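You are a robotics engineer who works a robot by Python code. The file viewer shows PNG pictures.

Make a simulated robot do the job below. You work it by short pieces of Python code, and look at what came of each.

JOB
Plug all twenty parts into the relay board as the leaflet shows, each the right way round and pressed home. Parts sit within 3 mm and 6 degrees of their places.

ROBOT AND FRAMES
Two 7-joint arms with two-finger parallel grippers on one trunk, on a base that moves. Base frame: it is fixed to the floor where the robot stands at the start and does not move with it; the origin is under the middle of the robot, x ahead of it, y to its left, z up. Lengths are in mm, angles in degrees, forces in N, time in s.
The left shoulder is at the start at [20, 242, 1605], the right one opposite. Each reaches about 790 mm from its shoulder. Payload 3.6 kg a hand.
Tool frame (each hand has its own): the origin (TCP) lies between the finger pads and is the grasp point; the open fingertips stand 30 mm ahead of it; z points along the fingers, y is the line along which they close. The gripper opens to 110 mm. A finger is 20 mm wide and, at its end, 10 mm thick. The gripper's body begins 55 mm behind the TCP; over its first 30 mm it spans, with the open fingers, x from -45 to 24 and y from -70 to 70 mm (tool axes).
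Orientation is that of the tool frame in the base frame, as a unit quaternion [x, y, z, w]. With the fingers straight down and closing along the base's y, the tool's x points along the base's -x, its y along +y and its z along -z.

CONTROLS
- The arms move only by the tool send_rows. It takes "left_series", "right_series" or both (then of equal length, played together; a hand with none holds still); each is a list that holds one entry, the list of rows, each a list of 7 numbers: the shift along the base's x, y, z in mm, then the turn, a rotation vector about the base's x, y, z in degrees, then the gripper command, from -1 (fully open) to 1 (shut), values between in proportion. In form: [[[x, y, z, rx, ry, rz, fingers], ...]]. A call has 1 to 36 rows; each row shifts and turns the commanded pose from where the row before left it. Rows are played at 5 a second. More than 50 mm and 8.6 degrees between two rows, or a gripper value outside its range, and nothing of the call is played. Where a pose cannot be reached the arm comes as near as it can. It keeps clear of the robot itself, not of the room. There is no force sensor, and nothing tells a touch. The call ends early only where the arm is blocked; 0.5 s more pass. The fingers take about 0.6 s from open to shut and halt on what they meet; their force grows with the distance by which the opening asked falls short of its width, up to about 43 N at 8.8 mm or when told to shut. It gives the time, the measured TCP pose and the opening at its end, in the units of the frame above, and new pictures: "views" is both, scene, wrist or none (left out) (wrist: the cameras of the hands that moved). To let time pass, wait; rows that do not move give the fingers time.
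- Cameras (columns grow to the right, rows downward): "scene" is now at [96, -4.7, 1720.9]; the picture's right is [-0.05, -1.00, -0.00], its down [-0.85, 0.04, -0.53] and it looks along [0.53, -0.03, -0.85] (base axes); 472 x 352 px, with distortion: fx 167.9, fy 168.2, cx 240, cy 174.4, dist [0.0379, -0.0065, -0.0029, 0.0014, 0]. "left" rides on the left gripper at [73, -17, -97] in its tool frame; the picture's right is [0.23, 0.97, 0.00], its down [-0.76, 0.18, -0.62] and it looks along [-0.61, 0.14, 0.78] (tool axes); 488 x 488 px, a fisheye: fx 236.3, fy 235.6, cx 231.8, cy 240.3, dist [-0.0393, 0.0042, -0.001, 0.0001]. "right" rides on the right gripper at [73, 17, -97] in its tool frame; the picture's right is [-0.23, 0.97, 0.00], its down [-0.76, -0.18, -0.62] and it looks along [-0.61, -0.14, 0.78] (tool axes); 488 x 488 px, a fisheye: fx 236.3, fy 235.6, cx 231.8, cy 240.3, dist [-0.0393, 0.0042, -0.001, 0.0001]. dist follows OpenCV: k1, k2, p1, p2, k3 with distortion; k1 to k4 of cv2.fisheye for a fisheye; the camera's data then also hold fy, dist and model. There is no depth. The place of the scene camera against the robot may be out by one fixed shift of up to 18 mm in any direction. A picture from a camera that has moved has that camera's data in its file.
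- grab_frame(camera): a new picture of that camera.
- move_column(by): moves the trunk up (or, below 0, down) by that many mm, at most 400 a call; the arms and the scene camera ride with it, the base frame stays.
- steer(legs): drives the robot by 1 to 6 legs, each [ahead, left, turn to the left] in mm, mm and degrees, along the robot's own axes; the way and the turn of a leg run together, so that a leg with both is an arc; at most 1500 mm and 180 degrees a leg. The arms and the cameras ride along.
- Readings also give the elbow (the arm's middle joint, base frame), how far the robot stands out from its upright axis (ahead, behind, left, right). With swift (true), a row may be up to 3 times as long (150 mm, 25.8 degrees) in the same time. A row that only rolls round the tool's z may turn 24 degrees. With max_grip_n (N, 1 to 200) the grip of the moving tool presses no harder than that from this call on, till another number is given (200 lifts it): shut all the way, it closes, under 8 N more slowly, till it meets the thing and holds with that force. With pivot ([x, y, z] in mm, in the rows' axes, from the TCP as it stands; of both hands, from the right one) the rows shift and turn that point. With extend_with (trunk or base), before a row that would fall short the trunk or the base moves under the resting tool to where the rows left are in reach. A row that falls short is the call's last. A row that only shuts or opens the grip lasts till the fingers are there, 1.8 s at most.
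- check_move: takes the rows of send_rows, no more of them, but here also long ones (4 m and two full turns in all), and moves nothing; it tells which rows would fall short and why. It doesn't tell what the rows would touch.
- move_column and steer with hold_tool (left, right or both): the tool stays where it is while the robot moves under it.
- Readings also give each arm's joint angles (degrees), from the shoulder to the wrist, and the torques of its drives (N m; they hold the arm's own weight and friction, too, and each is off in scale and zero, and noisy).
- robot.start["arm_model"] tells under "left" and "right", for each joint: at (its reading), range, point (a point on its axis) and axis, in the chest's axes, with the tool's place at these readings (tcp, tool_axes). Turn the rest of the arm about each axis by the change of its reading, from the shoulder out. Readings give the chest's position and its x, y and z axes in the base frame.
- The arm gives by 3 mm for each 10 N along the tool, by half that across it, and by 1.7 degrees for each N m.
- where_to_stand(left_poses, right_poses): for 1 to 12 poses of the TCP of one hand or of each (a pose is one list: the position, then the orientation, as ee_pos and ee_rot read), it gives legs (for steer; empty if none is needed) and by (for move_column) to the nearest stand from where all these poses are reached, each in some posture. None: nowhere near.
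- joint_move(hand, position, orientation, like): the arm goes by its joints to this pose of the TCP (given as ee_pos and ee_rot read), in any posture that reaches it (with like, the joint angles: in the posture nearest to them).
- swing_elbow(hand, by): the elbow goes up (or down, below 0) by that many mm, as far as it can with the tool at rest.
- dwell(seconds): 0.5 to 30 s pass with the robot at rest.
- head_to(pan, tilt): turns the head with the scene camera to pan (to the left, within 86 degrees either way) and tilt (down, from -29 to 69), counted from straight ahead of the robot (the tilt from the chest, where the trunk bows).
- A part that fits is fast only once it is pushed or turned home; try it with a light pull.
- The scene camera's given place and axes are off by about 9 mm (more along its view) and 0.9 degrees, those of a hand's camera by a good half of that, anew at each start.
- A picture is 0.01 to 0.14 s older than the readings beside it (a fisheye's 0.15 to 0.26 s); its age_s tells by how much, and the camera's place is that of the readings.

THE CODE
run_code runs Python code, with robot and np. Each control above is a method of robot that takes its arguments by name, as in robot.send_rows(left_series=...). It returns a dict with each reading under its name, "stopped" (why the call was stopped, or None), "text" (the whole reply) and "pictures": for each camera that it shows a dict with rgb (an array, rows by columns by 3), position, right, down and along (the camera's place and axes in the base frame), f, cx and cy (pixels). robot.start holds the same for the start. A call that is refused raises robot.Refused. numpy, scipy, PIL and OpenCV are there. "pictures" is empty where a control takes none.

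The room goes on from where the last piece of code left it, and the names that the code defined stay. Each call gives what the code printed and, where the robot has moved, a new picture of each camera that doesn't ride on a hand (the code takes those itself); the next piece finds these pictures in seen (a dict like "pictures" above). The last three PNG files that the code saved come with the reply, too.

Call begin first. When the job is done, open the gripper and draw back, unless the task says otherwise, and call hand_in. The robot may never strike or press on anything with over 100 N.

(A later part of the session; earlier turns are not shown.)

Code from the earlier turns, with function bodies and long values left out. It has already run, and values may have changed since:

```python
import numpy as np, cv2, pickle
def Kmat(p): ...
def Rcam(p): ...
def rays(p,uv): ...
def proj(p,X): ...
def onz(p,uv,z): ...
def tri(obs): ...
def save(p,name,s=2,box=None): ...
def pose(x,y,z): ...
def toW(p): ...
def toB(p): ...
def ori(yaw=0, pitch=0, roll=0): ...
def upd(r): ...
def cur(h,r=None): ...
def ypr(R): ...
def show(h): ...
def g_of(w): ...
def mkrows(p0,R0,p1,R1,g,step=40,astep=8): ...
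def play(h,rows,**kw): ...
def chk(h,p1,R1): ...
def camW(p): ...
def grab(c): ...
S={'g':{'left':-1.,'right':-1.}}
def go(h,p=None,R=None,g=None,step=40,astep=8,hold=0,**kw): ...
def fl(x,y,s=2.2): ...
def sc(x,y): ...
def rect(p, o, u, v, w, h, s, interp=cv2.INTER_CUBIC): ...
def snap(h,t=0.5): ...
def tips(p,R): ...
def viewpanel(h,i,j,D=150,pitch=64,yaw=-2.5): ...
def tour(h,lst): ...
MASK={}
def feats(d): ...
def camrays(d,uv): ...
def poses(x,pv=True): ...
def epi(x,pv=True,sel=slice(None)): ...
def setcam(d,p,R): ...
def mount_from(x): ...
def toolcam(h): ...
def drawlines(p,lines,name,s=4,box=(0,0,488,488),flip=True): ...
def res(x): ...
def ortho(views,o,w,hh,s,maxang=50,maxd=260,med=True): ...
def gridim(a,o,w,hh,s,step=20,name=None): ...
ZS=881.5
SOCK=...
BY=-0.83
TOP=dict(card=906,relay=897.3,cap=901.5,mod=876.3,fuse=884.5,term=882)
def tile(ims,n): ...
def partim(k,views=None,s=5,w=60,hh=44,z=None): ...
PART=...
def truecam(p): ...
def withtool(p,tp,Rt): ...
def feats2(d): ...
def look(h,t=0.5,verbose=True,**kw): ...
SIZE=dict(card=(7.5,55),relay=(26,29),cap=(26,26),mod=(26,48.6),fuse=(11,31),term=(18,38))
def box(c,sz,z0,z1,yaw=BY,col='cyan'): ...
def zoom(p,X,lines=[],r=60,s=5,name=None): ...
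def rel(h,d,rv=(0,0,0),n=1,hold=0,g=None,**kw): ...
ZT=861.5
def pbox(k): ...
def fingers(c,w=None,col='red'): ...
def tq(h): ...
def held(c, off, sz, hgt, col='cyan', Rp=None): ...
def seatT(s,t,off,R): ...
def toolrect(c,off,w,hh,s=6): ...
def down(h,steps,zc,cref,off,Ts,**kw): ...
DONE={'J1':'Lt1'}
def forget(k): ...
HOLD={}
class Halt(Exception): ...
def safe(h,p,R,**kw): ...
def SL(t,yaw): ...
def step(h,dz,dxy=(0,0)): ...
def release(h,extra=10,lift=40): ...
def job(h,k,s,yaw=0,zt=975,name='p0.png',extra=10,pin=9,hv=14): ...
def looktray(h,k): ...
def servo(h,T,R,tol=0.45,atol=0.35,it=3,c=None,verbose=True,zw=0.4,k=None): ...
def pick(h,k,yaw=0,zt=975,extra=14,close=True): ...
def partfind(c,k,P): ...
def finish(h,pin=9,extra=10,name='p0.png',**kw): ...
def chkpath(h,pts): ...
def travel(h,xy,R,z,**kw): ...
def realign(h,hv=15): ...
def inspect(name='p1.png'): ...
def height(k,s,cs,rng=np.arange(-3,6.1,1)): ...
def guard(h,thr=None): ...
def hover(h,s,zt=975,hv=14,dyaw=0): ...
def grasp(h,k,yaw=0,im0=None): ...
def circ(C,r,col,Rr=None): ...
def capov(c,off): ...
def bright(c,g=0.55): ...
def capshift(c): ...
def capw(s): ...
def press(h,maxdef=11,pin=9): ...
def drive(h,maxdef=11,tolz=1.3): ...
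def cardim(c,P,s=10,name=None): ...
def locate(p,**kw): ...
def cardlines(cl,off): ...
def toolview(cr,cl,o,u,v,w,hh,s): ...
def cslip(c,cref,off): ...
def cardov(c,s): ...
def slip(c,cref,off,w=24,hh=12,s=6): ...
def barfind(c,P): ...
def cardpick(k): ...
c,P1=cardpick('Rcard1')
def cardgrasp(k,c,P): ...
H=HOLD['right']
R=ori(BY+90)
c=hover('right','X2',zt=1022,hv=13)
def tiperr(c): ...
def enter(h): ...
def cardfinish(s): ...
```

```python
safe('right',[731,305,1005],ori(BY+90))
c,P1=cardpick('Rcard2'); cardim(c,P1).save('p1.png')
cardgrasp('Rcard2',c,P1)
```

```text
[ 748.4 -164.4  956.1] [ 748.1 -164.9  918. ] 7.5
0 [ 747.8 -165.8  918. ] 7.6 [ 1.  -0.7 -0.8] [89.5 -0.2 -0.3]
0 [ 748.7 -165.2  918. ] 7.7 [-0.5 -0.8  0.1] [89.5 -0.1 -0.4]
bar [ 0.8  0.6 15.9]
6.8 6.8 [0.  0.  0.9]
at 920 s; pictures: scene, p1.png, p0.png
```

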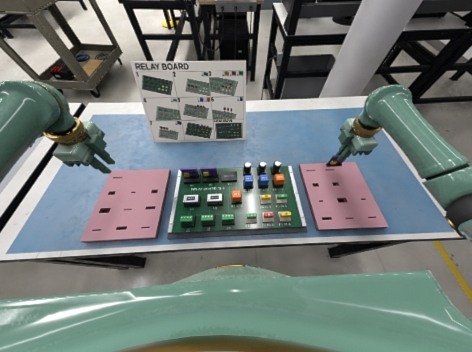

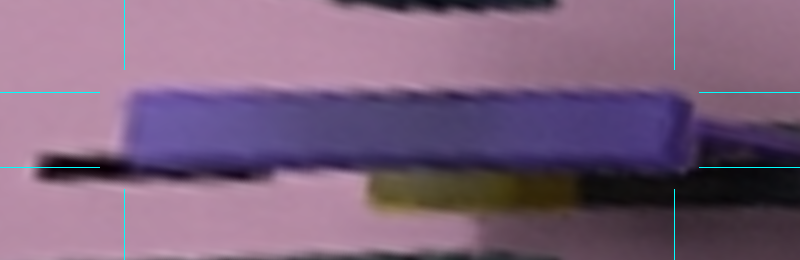

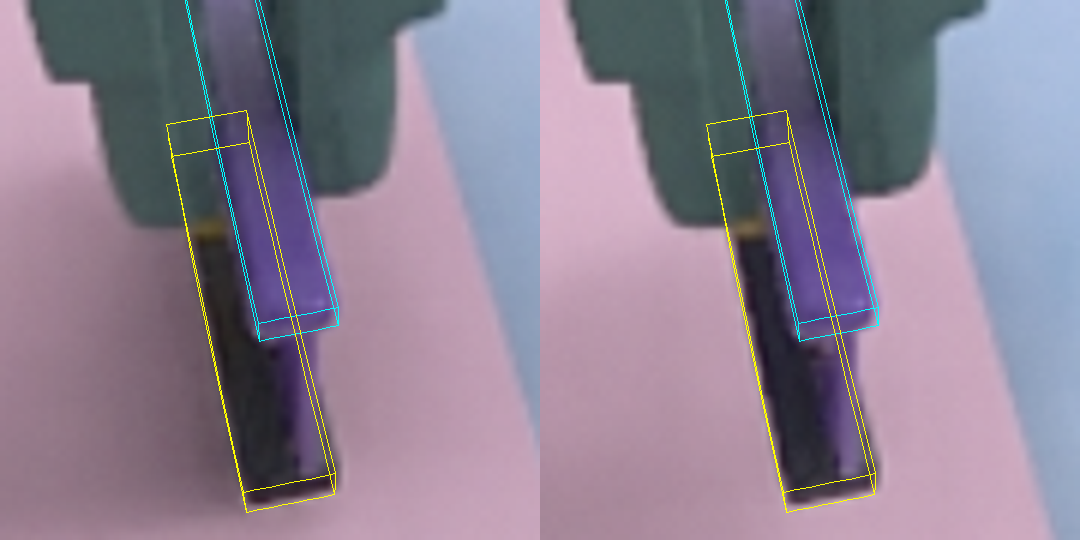

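```python
H=HOLD['right']; H['off']=np.array([-0.35,1.2,15.9])
c=hover('right','X3',zt=1022,hv=13); show('right')
zoom(bright(c,.7),c['T']+[0,-10,-55],cardov(c,'X3'),r=60,s=5,name='p1.png')
cardfinish('X3')
```

```text
servo [-0.9, -0.2, -1.1]/0.3d/n68 [-0.5, 0.5, -0.0]/0.2d/n67 [-0.1, -0.5, 0.5]/0.3d/n68 [-0.5, 0.5, -0.0]/0.3d/n69 [0.1, 0.1, -0.5]/0.3d/n71 
  hover slip [0.17, 0.17, 0.46]
right W [732.1 235.2 966.6] ypr [89.3 -0.2  0.1] w 6.8 q [55.0, 3.3, -61.2, 78.6, 92.0, -128.6, 16.7] t 930.9 stop None
   tip [-0.21, -0.41]
  cmd 11.5 at [0.3, 0.4, 10.8] ypr [89.3 -0.3  0.1] slip [0.0, 0.0, 0.97] tq [14.9  4.2]  76
   tip [0.22, -0.05]
  cmd 9.5 at [-0.2, 0.4, 9.3] ypr [89.2 -0.2 -0. ] slip [0.0, 0.0, 0.97] tq [14.6  4.5]  68
   tip [-0.17, 0.13]
  cmd 7.5 at [-0.4, 0.5, 8.5] ypr [89.2 -0.2 -0.1] slip [0.0, 0.0, 0.97] tq [13.4  4.2]  71
   tip [-0.19, 0.23]
  cmd 5.5 at [-0.2, 0.7, 7.3] ypr [89.2 -0.3  0. ] slip [0.0, 0.0, 0.97] tq [12.2  3.5]  75
   tip [-0.22, 0.33]
  cmd 3.5 at [-0.0, 0.5, 7.0] ypr [89.3 -0.3  0.1] slip [0.0, 0.0, 0.97] tq [11.6  3.1]  67
  cmd 0.5 at [-0.4, 0.7, 5.5] ypr [89.3 -0.4 -0.2] slip [0.0, 0.0, 0.97] tq [9.9 2.7]  69
  cmd -2.5 at [0.1, 0.7, 4.5] ypr [89.3 -0.4  0.2] slip [0.0, 0.0, 0.97] tq [8.7 1.7]  67
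  cmd -5.5 at [0.1, 0.7, 0.5] ypr [89.3 -0.4  0. ] slip [0.0, 0.0, 0.97] tq [9.5 2.3]  70
  cmd -8.0 at [0.0, 0.4, 0.4] ypr [89.3 -0.2 -0.1] slip [0.0, 0.0, 0.96] tq [6.8 1.2]  67
  cmd 1.9 at [0.2, 0.3, 0.3] ypr [89.2 -0.1  0.2] slip [-0.17, 0.0, 0.94] tq [17.   4.9]  65
at 944 s; pictures: scene, p1.png, p0.png
```

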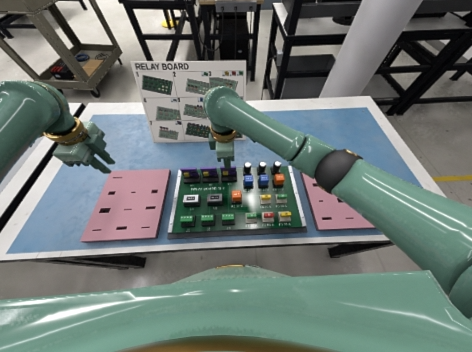

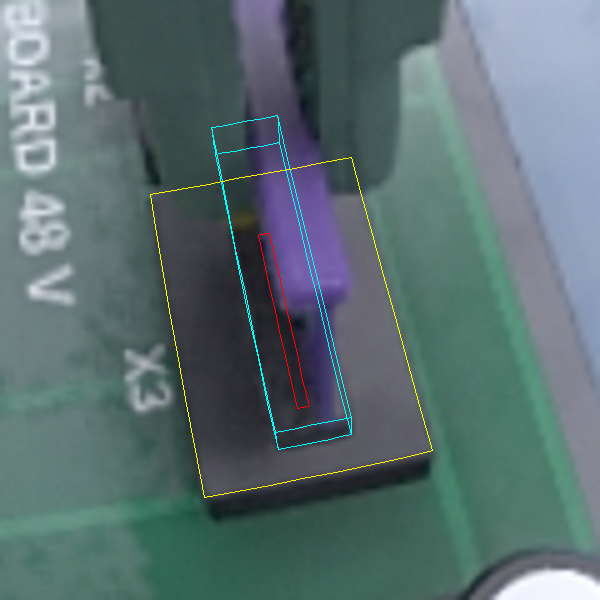

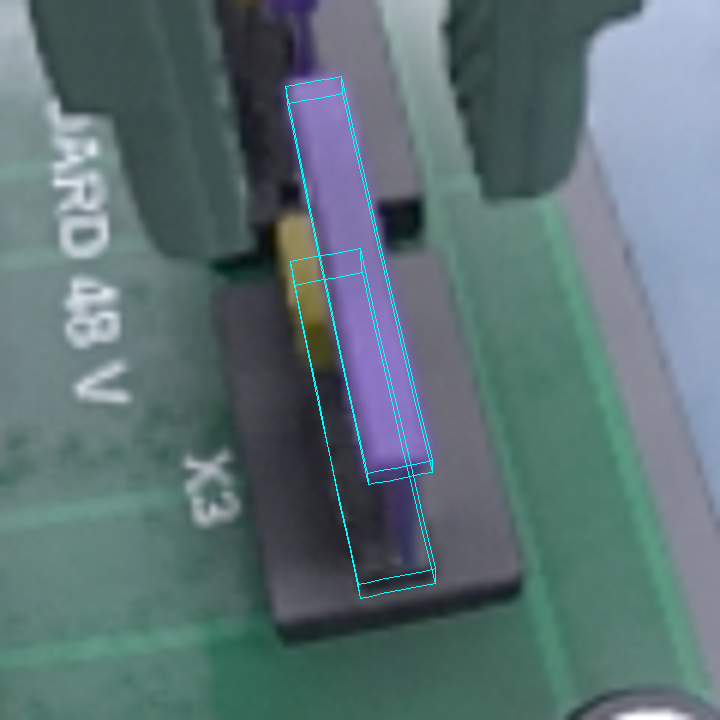

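```python
safe('right',[731,235,1010],ori(BY+90)); safe('right',[700,200,1005],ori(BY+45),g=-1.)
FV=[]
for p,R in [([620,240,1000],ori()),([720,280,1005],ori()),([800,220,1005],ori()),([800,90,1000],ori()),([700,110,1000],ori()),([610,90,995],ori()),([690,20,995],ori(90,40))]:
    try: guard('right'); safe('right',p,R); FV.append(look('right'))
    except Halt as e: print('skip',p,str(e)[:100])
sideR=FV[-1]
travel('right',(650,-170),ori(),1000)
for p,R in [([690,470,1005],ori(-90,40)),([620,380,1000],ori()),([720,350,1005],ori()),([800,370,1005],ori())]:
    try: guard('left'); safe('left',p,R,g=-1.); FV.append(look('left'))
    except Halt as e: print('skip',p,str(e)[:100])
travel('left',(660,620),ori(),1005)
def visible(c,P):
    u=proj(c,P)[0]; return 0<=u[0]<487 and 0<=u[1]<487 and MASK[c['cam']][int(u[1]),int(u[0])]>0 and np.linalg.norm(P-c['position'])<290
for s,k in sorted(DONE.items()):
    t=PART[k][2]
    if t=='card': continue
    P=np.array([*SOCK[s],ZS+TOP[t]-ZT]); A=[];b=[]
    for c in FV:
        if c['n']<15 or not visible(c,P): continue
        d,mx=partfind(c,k,P); v=P+d-c['position']; v/=np.linalg.norm(v)
        if mx>0.65 and np.abs(d).max()<3.5: Mx=np.eye(3)-np.outer(v,v); A.append(Mx); b.append(Mx@d)
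    print(s,k,len(A),np.linalg.solve(sum(A),sum(b)) if len(A)>1 else None)
save(sideR['rgb'][::-1,::-1].copy(),'p0.png',2.2); save(FV[1]['rgb'][::-1,::-1].copy(),'p1.png',2.2)
```

```text
loc 84 / 85 shift [0.3, -0.45, 0.33, -0.01, -0.01, 0.01] T [618.7, 239.45, 1001.83] ypr [0.3, 0.05, 0.22]
loc 178 / 182 shift [-0.23, 0.66, 0.39, 0.01, 0.01, 0.0] T [721.17, 279.2, 1005.45] ypr [-0.22, -0.2, 0.05]
loc 170 / 186 shift [-0.12, -0.01, 0.47, 0.01, 0.01, 0.03] T [798.81, 221.37, 1006.06] ypr [-0.17, -0.02, 0.04]
loc 77 / 79 shift [-0.35, -0.37, 0.14, -0.0, 0.01, 0.02] T [800.22, 88.75, 999.71] ypr [0.32, -0.03, -0.25]
loc 231 / 238 shift [-0.26, -0.13, 0.35, -0.02, 0.0, 0.03] T [698.72, 110.06, 1001.35] ypr [-0.16, -0.08, 0.36]
loc 94 / 97 shift [0.01, -0.01, 0.09, 0.0, -0.0, -0.01] T [608.62, 92.5, 993.66] ypr [0.42, -0.24, -0.11]
loc 8 / 9 shift [-0.19, 0.56, 0.41, 0.01, 0.0, 0.01] T [690.06, 21.41, 995.93] ypr [89.32, 40.38, 0.33]
  elbow down right [37.9, 74.0, -46.0] -> [14.9, 53.4, -7.7] 1119.7
loc 54 / 54 shift [0.37, 0.07, 0.04, -0.0, -0.01, 0.02] T [621.12, 381.1, 1000.26] ypr [0.07, 0.12, -0.03]
loc 131 / 132 shift [-0.46, 0.63, 0.22, 0.02, 0.01, -0.06] T [719.45, 347.29, 1004.32] ypr [0.09, -0.15, -0.01]
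loc 127 / 128 shift [-0.91, -0.63, -0.28, -0.01, 0.01, 0.0] T [800.9, 371.78, 1003.87] ypr [-0.06, 0.06, -0.05]
  elbow down left [25.0, 63.1, -24.8] -> [18.8, 52.9, -11.6] 1121.0
C1 Lcap 5 [ 0.2 -0.  -0.2]
C2 Rcap1 4 [0.2 0.3 0.1]
C3 Rcap2 3 [-0.   0.5 -0.2]
F1 Lg2 5 [ 0.4  0.1 -0.1]
F2 Rred 4 [ 0.2  0.2 -0.2]
F3 Ryel 3 [0.3 0.6 0.2]
F4 Lyel 5 [ 0.3 -0.2 -0.1]
F5 Lg1 4 [ 0.4 -0.3  0.2]
J1 Lt1 4 [ 0.1  0.1 -0.2]
J2 Lt2 5 [ 0.2 -0.1 -0.6]
J3 Rt 5 [-0.3  0.7 -0.6]
K1 Lor 7 [-0.2 -0.3  0.2]
K2 Lblue 7 [-0.5 -0.6  0.3]
K3 Rblue 5 [0.1 0.3 0.3]
K4 Ror 4 [-0.1  0.2  0.4]
U1 Lmod 5 [ 0.3 -0.2  0.2]
U2 Rmod 6 [0.2 0.2 0.2]
at 977 s; pictures: scene, p0.png, p1.png
```

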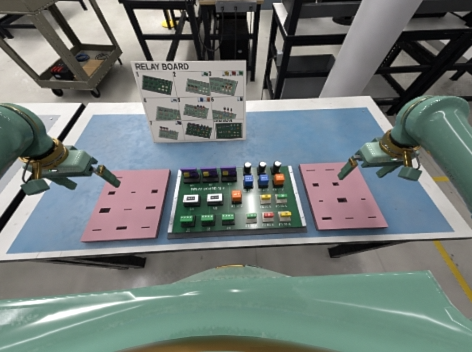

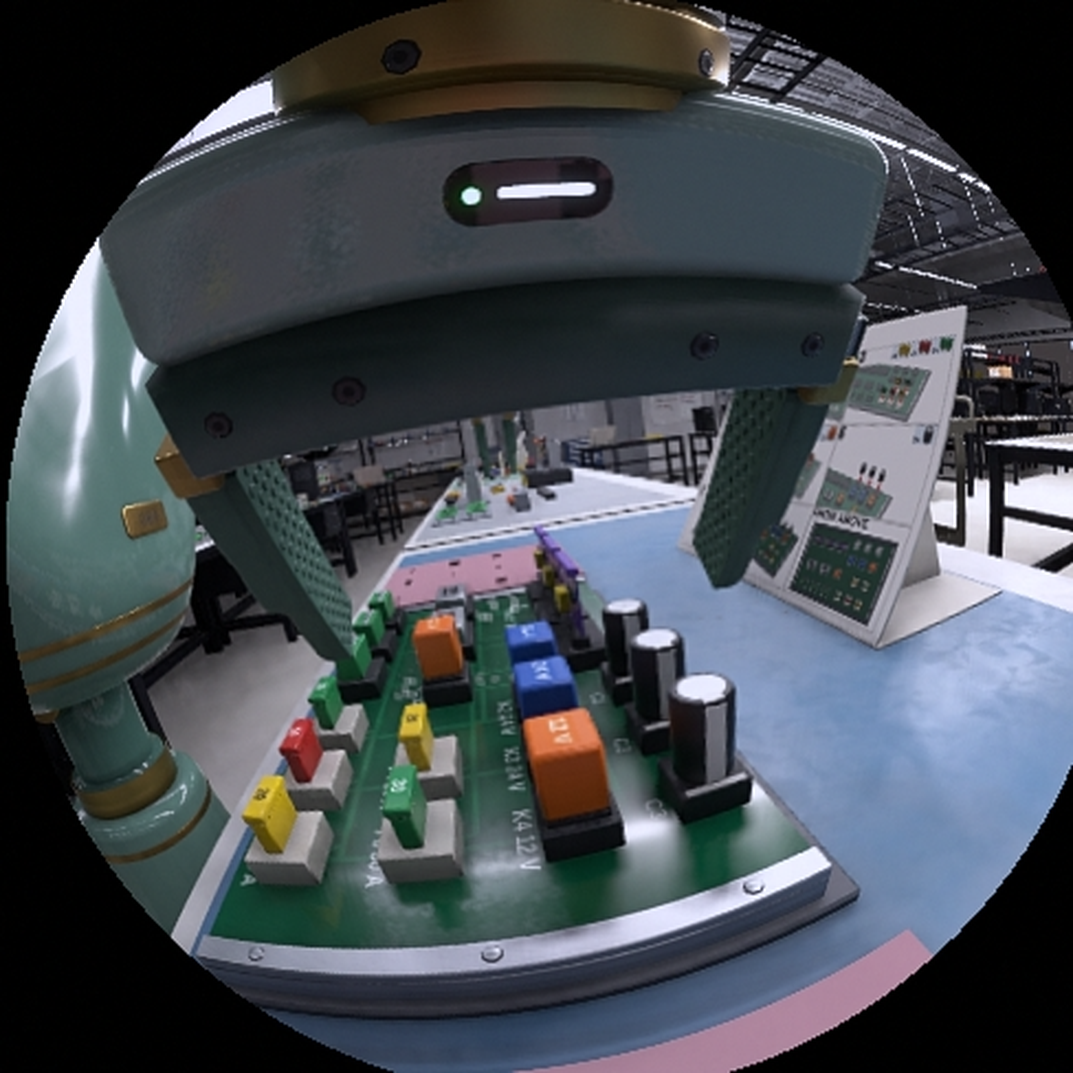

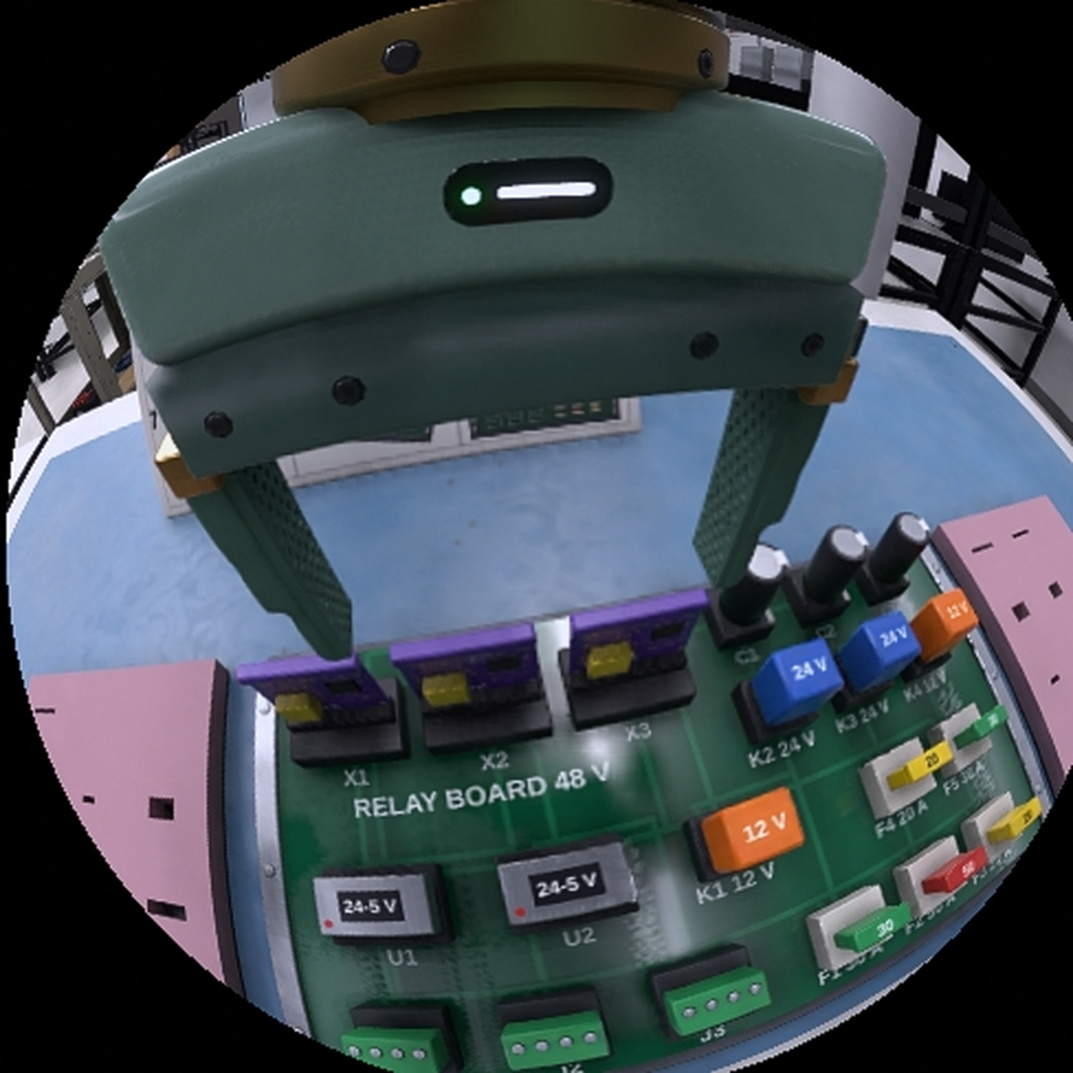

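```python
ims=[]
for s,a,b in [('X1',FV[-1],FV[-2]),('X2',FV[2],FV[1]),('X3',FV[2],FV[1])]:
    P=np.array([SOCK[s][0]+1.2,SOCK[s][1]-.6,938])
    ims+=[cardim(a,P,s=7),cardim(b,P,s=7)]
tile(ims,2).save('p0.png'); upd(robot.dwell(seconds=1)); show('left'); show('right')
save(grab('scene'),'p1.png',4,(70,130,400,260))
```

```text
left W [ 659.6  619.6 1006.4] ypr [-0.   0.1  0. ] w 110.1 q [19.0, 53.0, -11.9, 112.4, 111.2, -138.5, 79.3] t 978.2 stop None
right W [ 648.6 -170.9 1000.6] ypr [ 0.4 -0.1  0.1] w 109.8 q [15.0, 53.6, -8.0, 111.6, 109.3, -136.5, 73.8] t 978.2 stop None
at 978 s; pictures: scene, p0.png, p1.png
```

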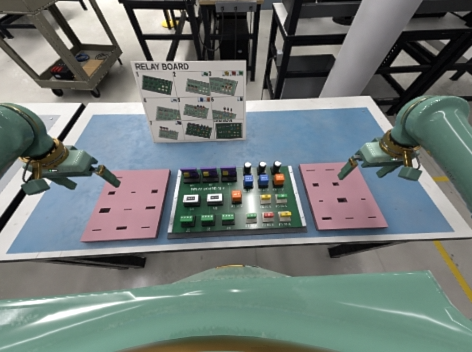

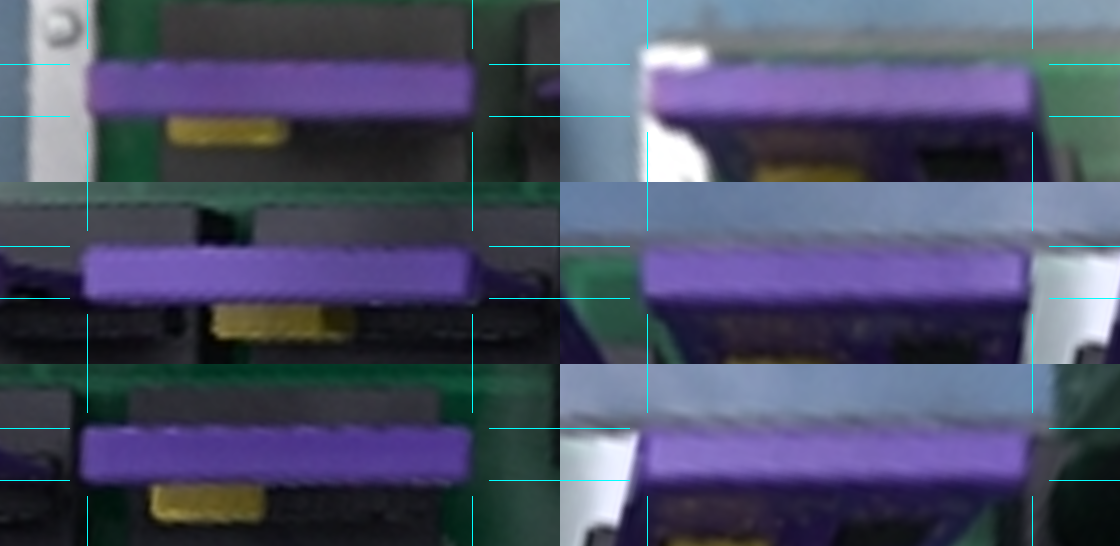

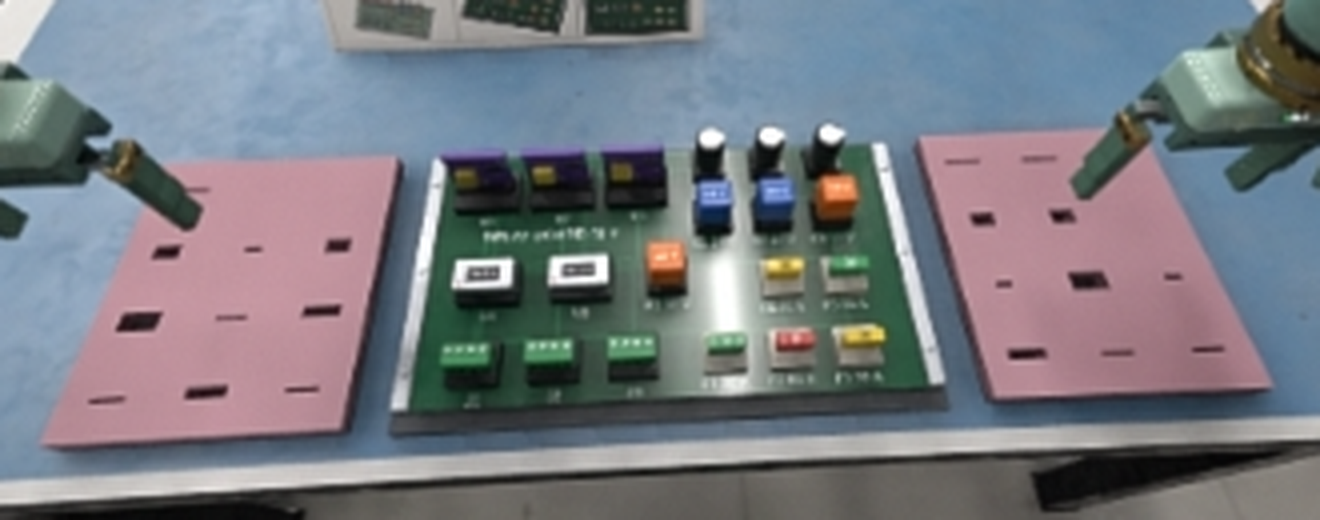

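Request:
hand_in()

```text
Handed in.
```

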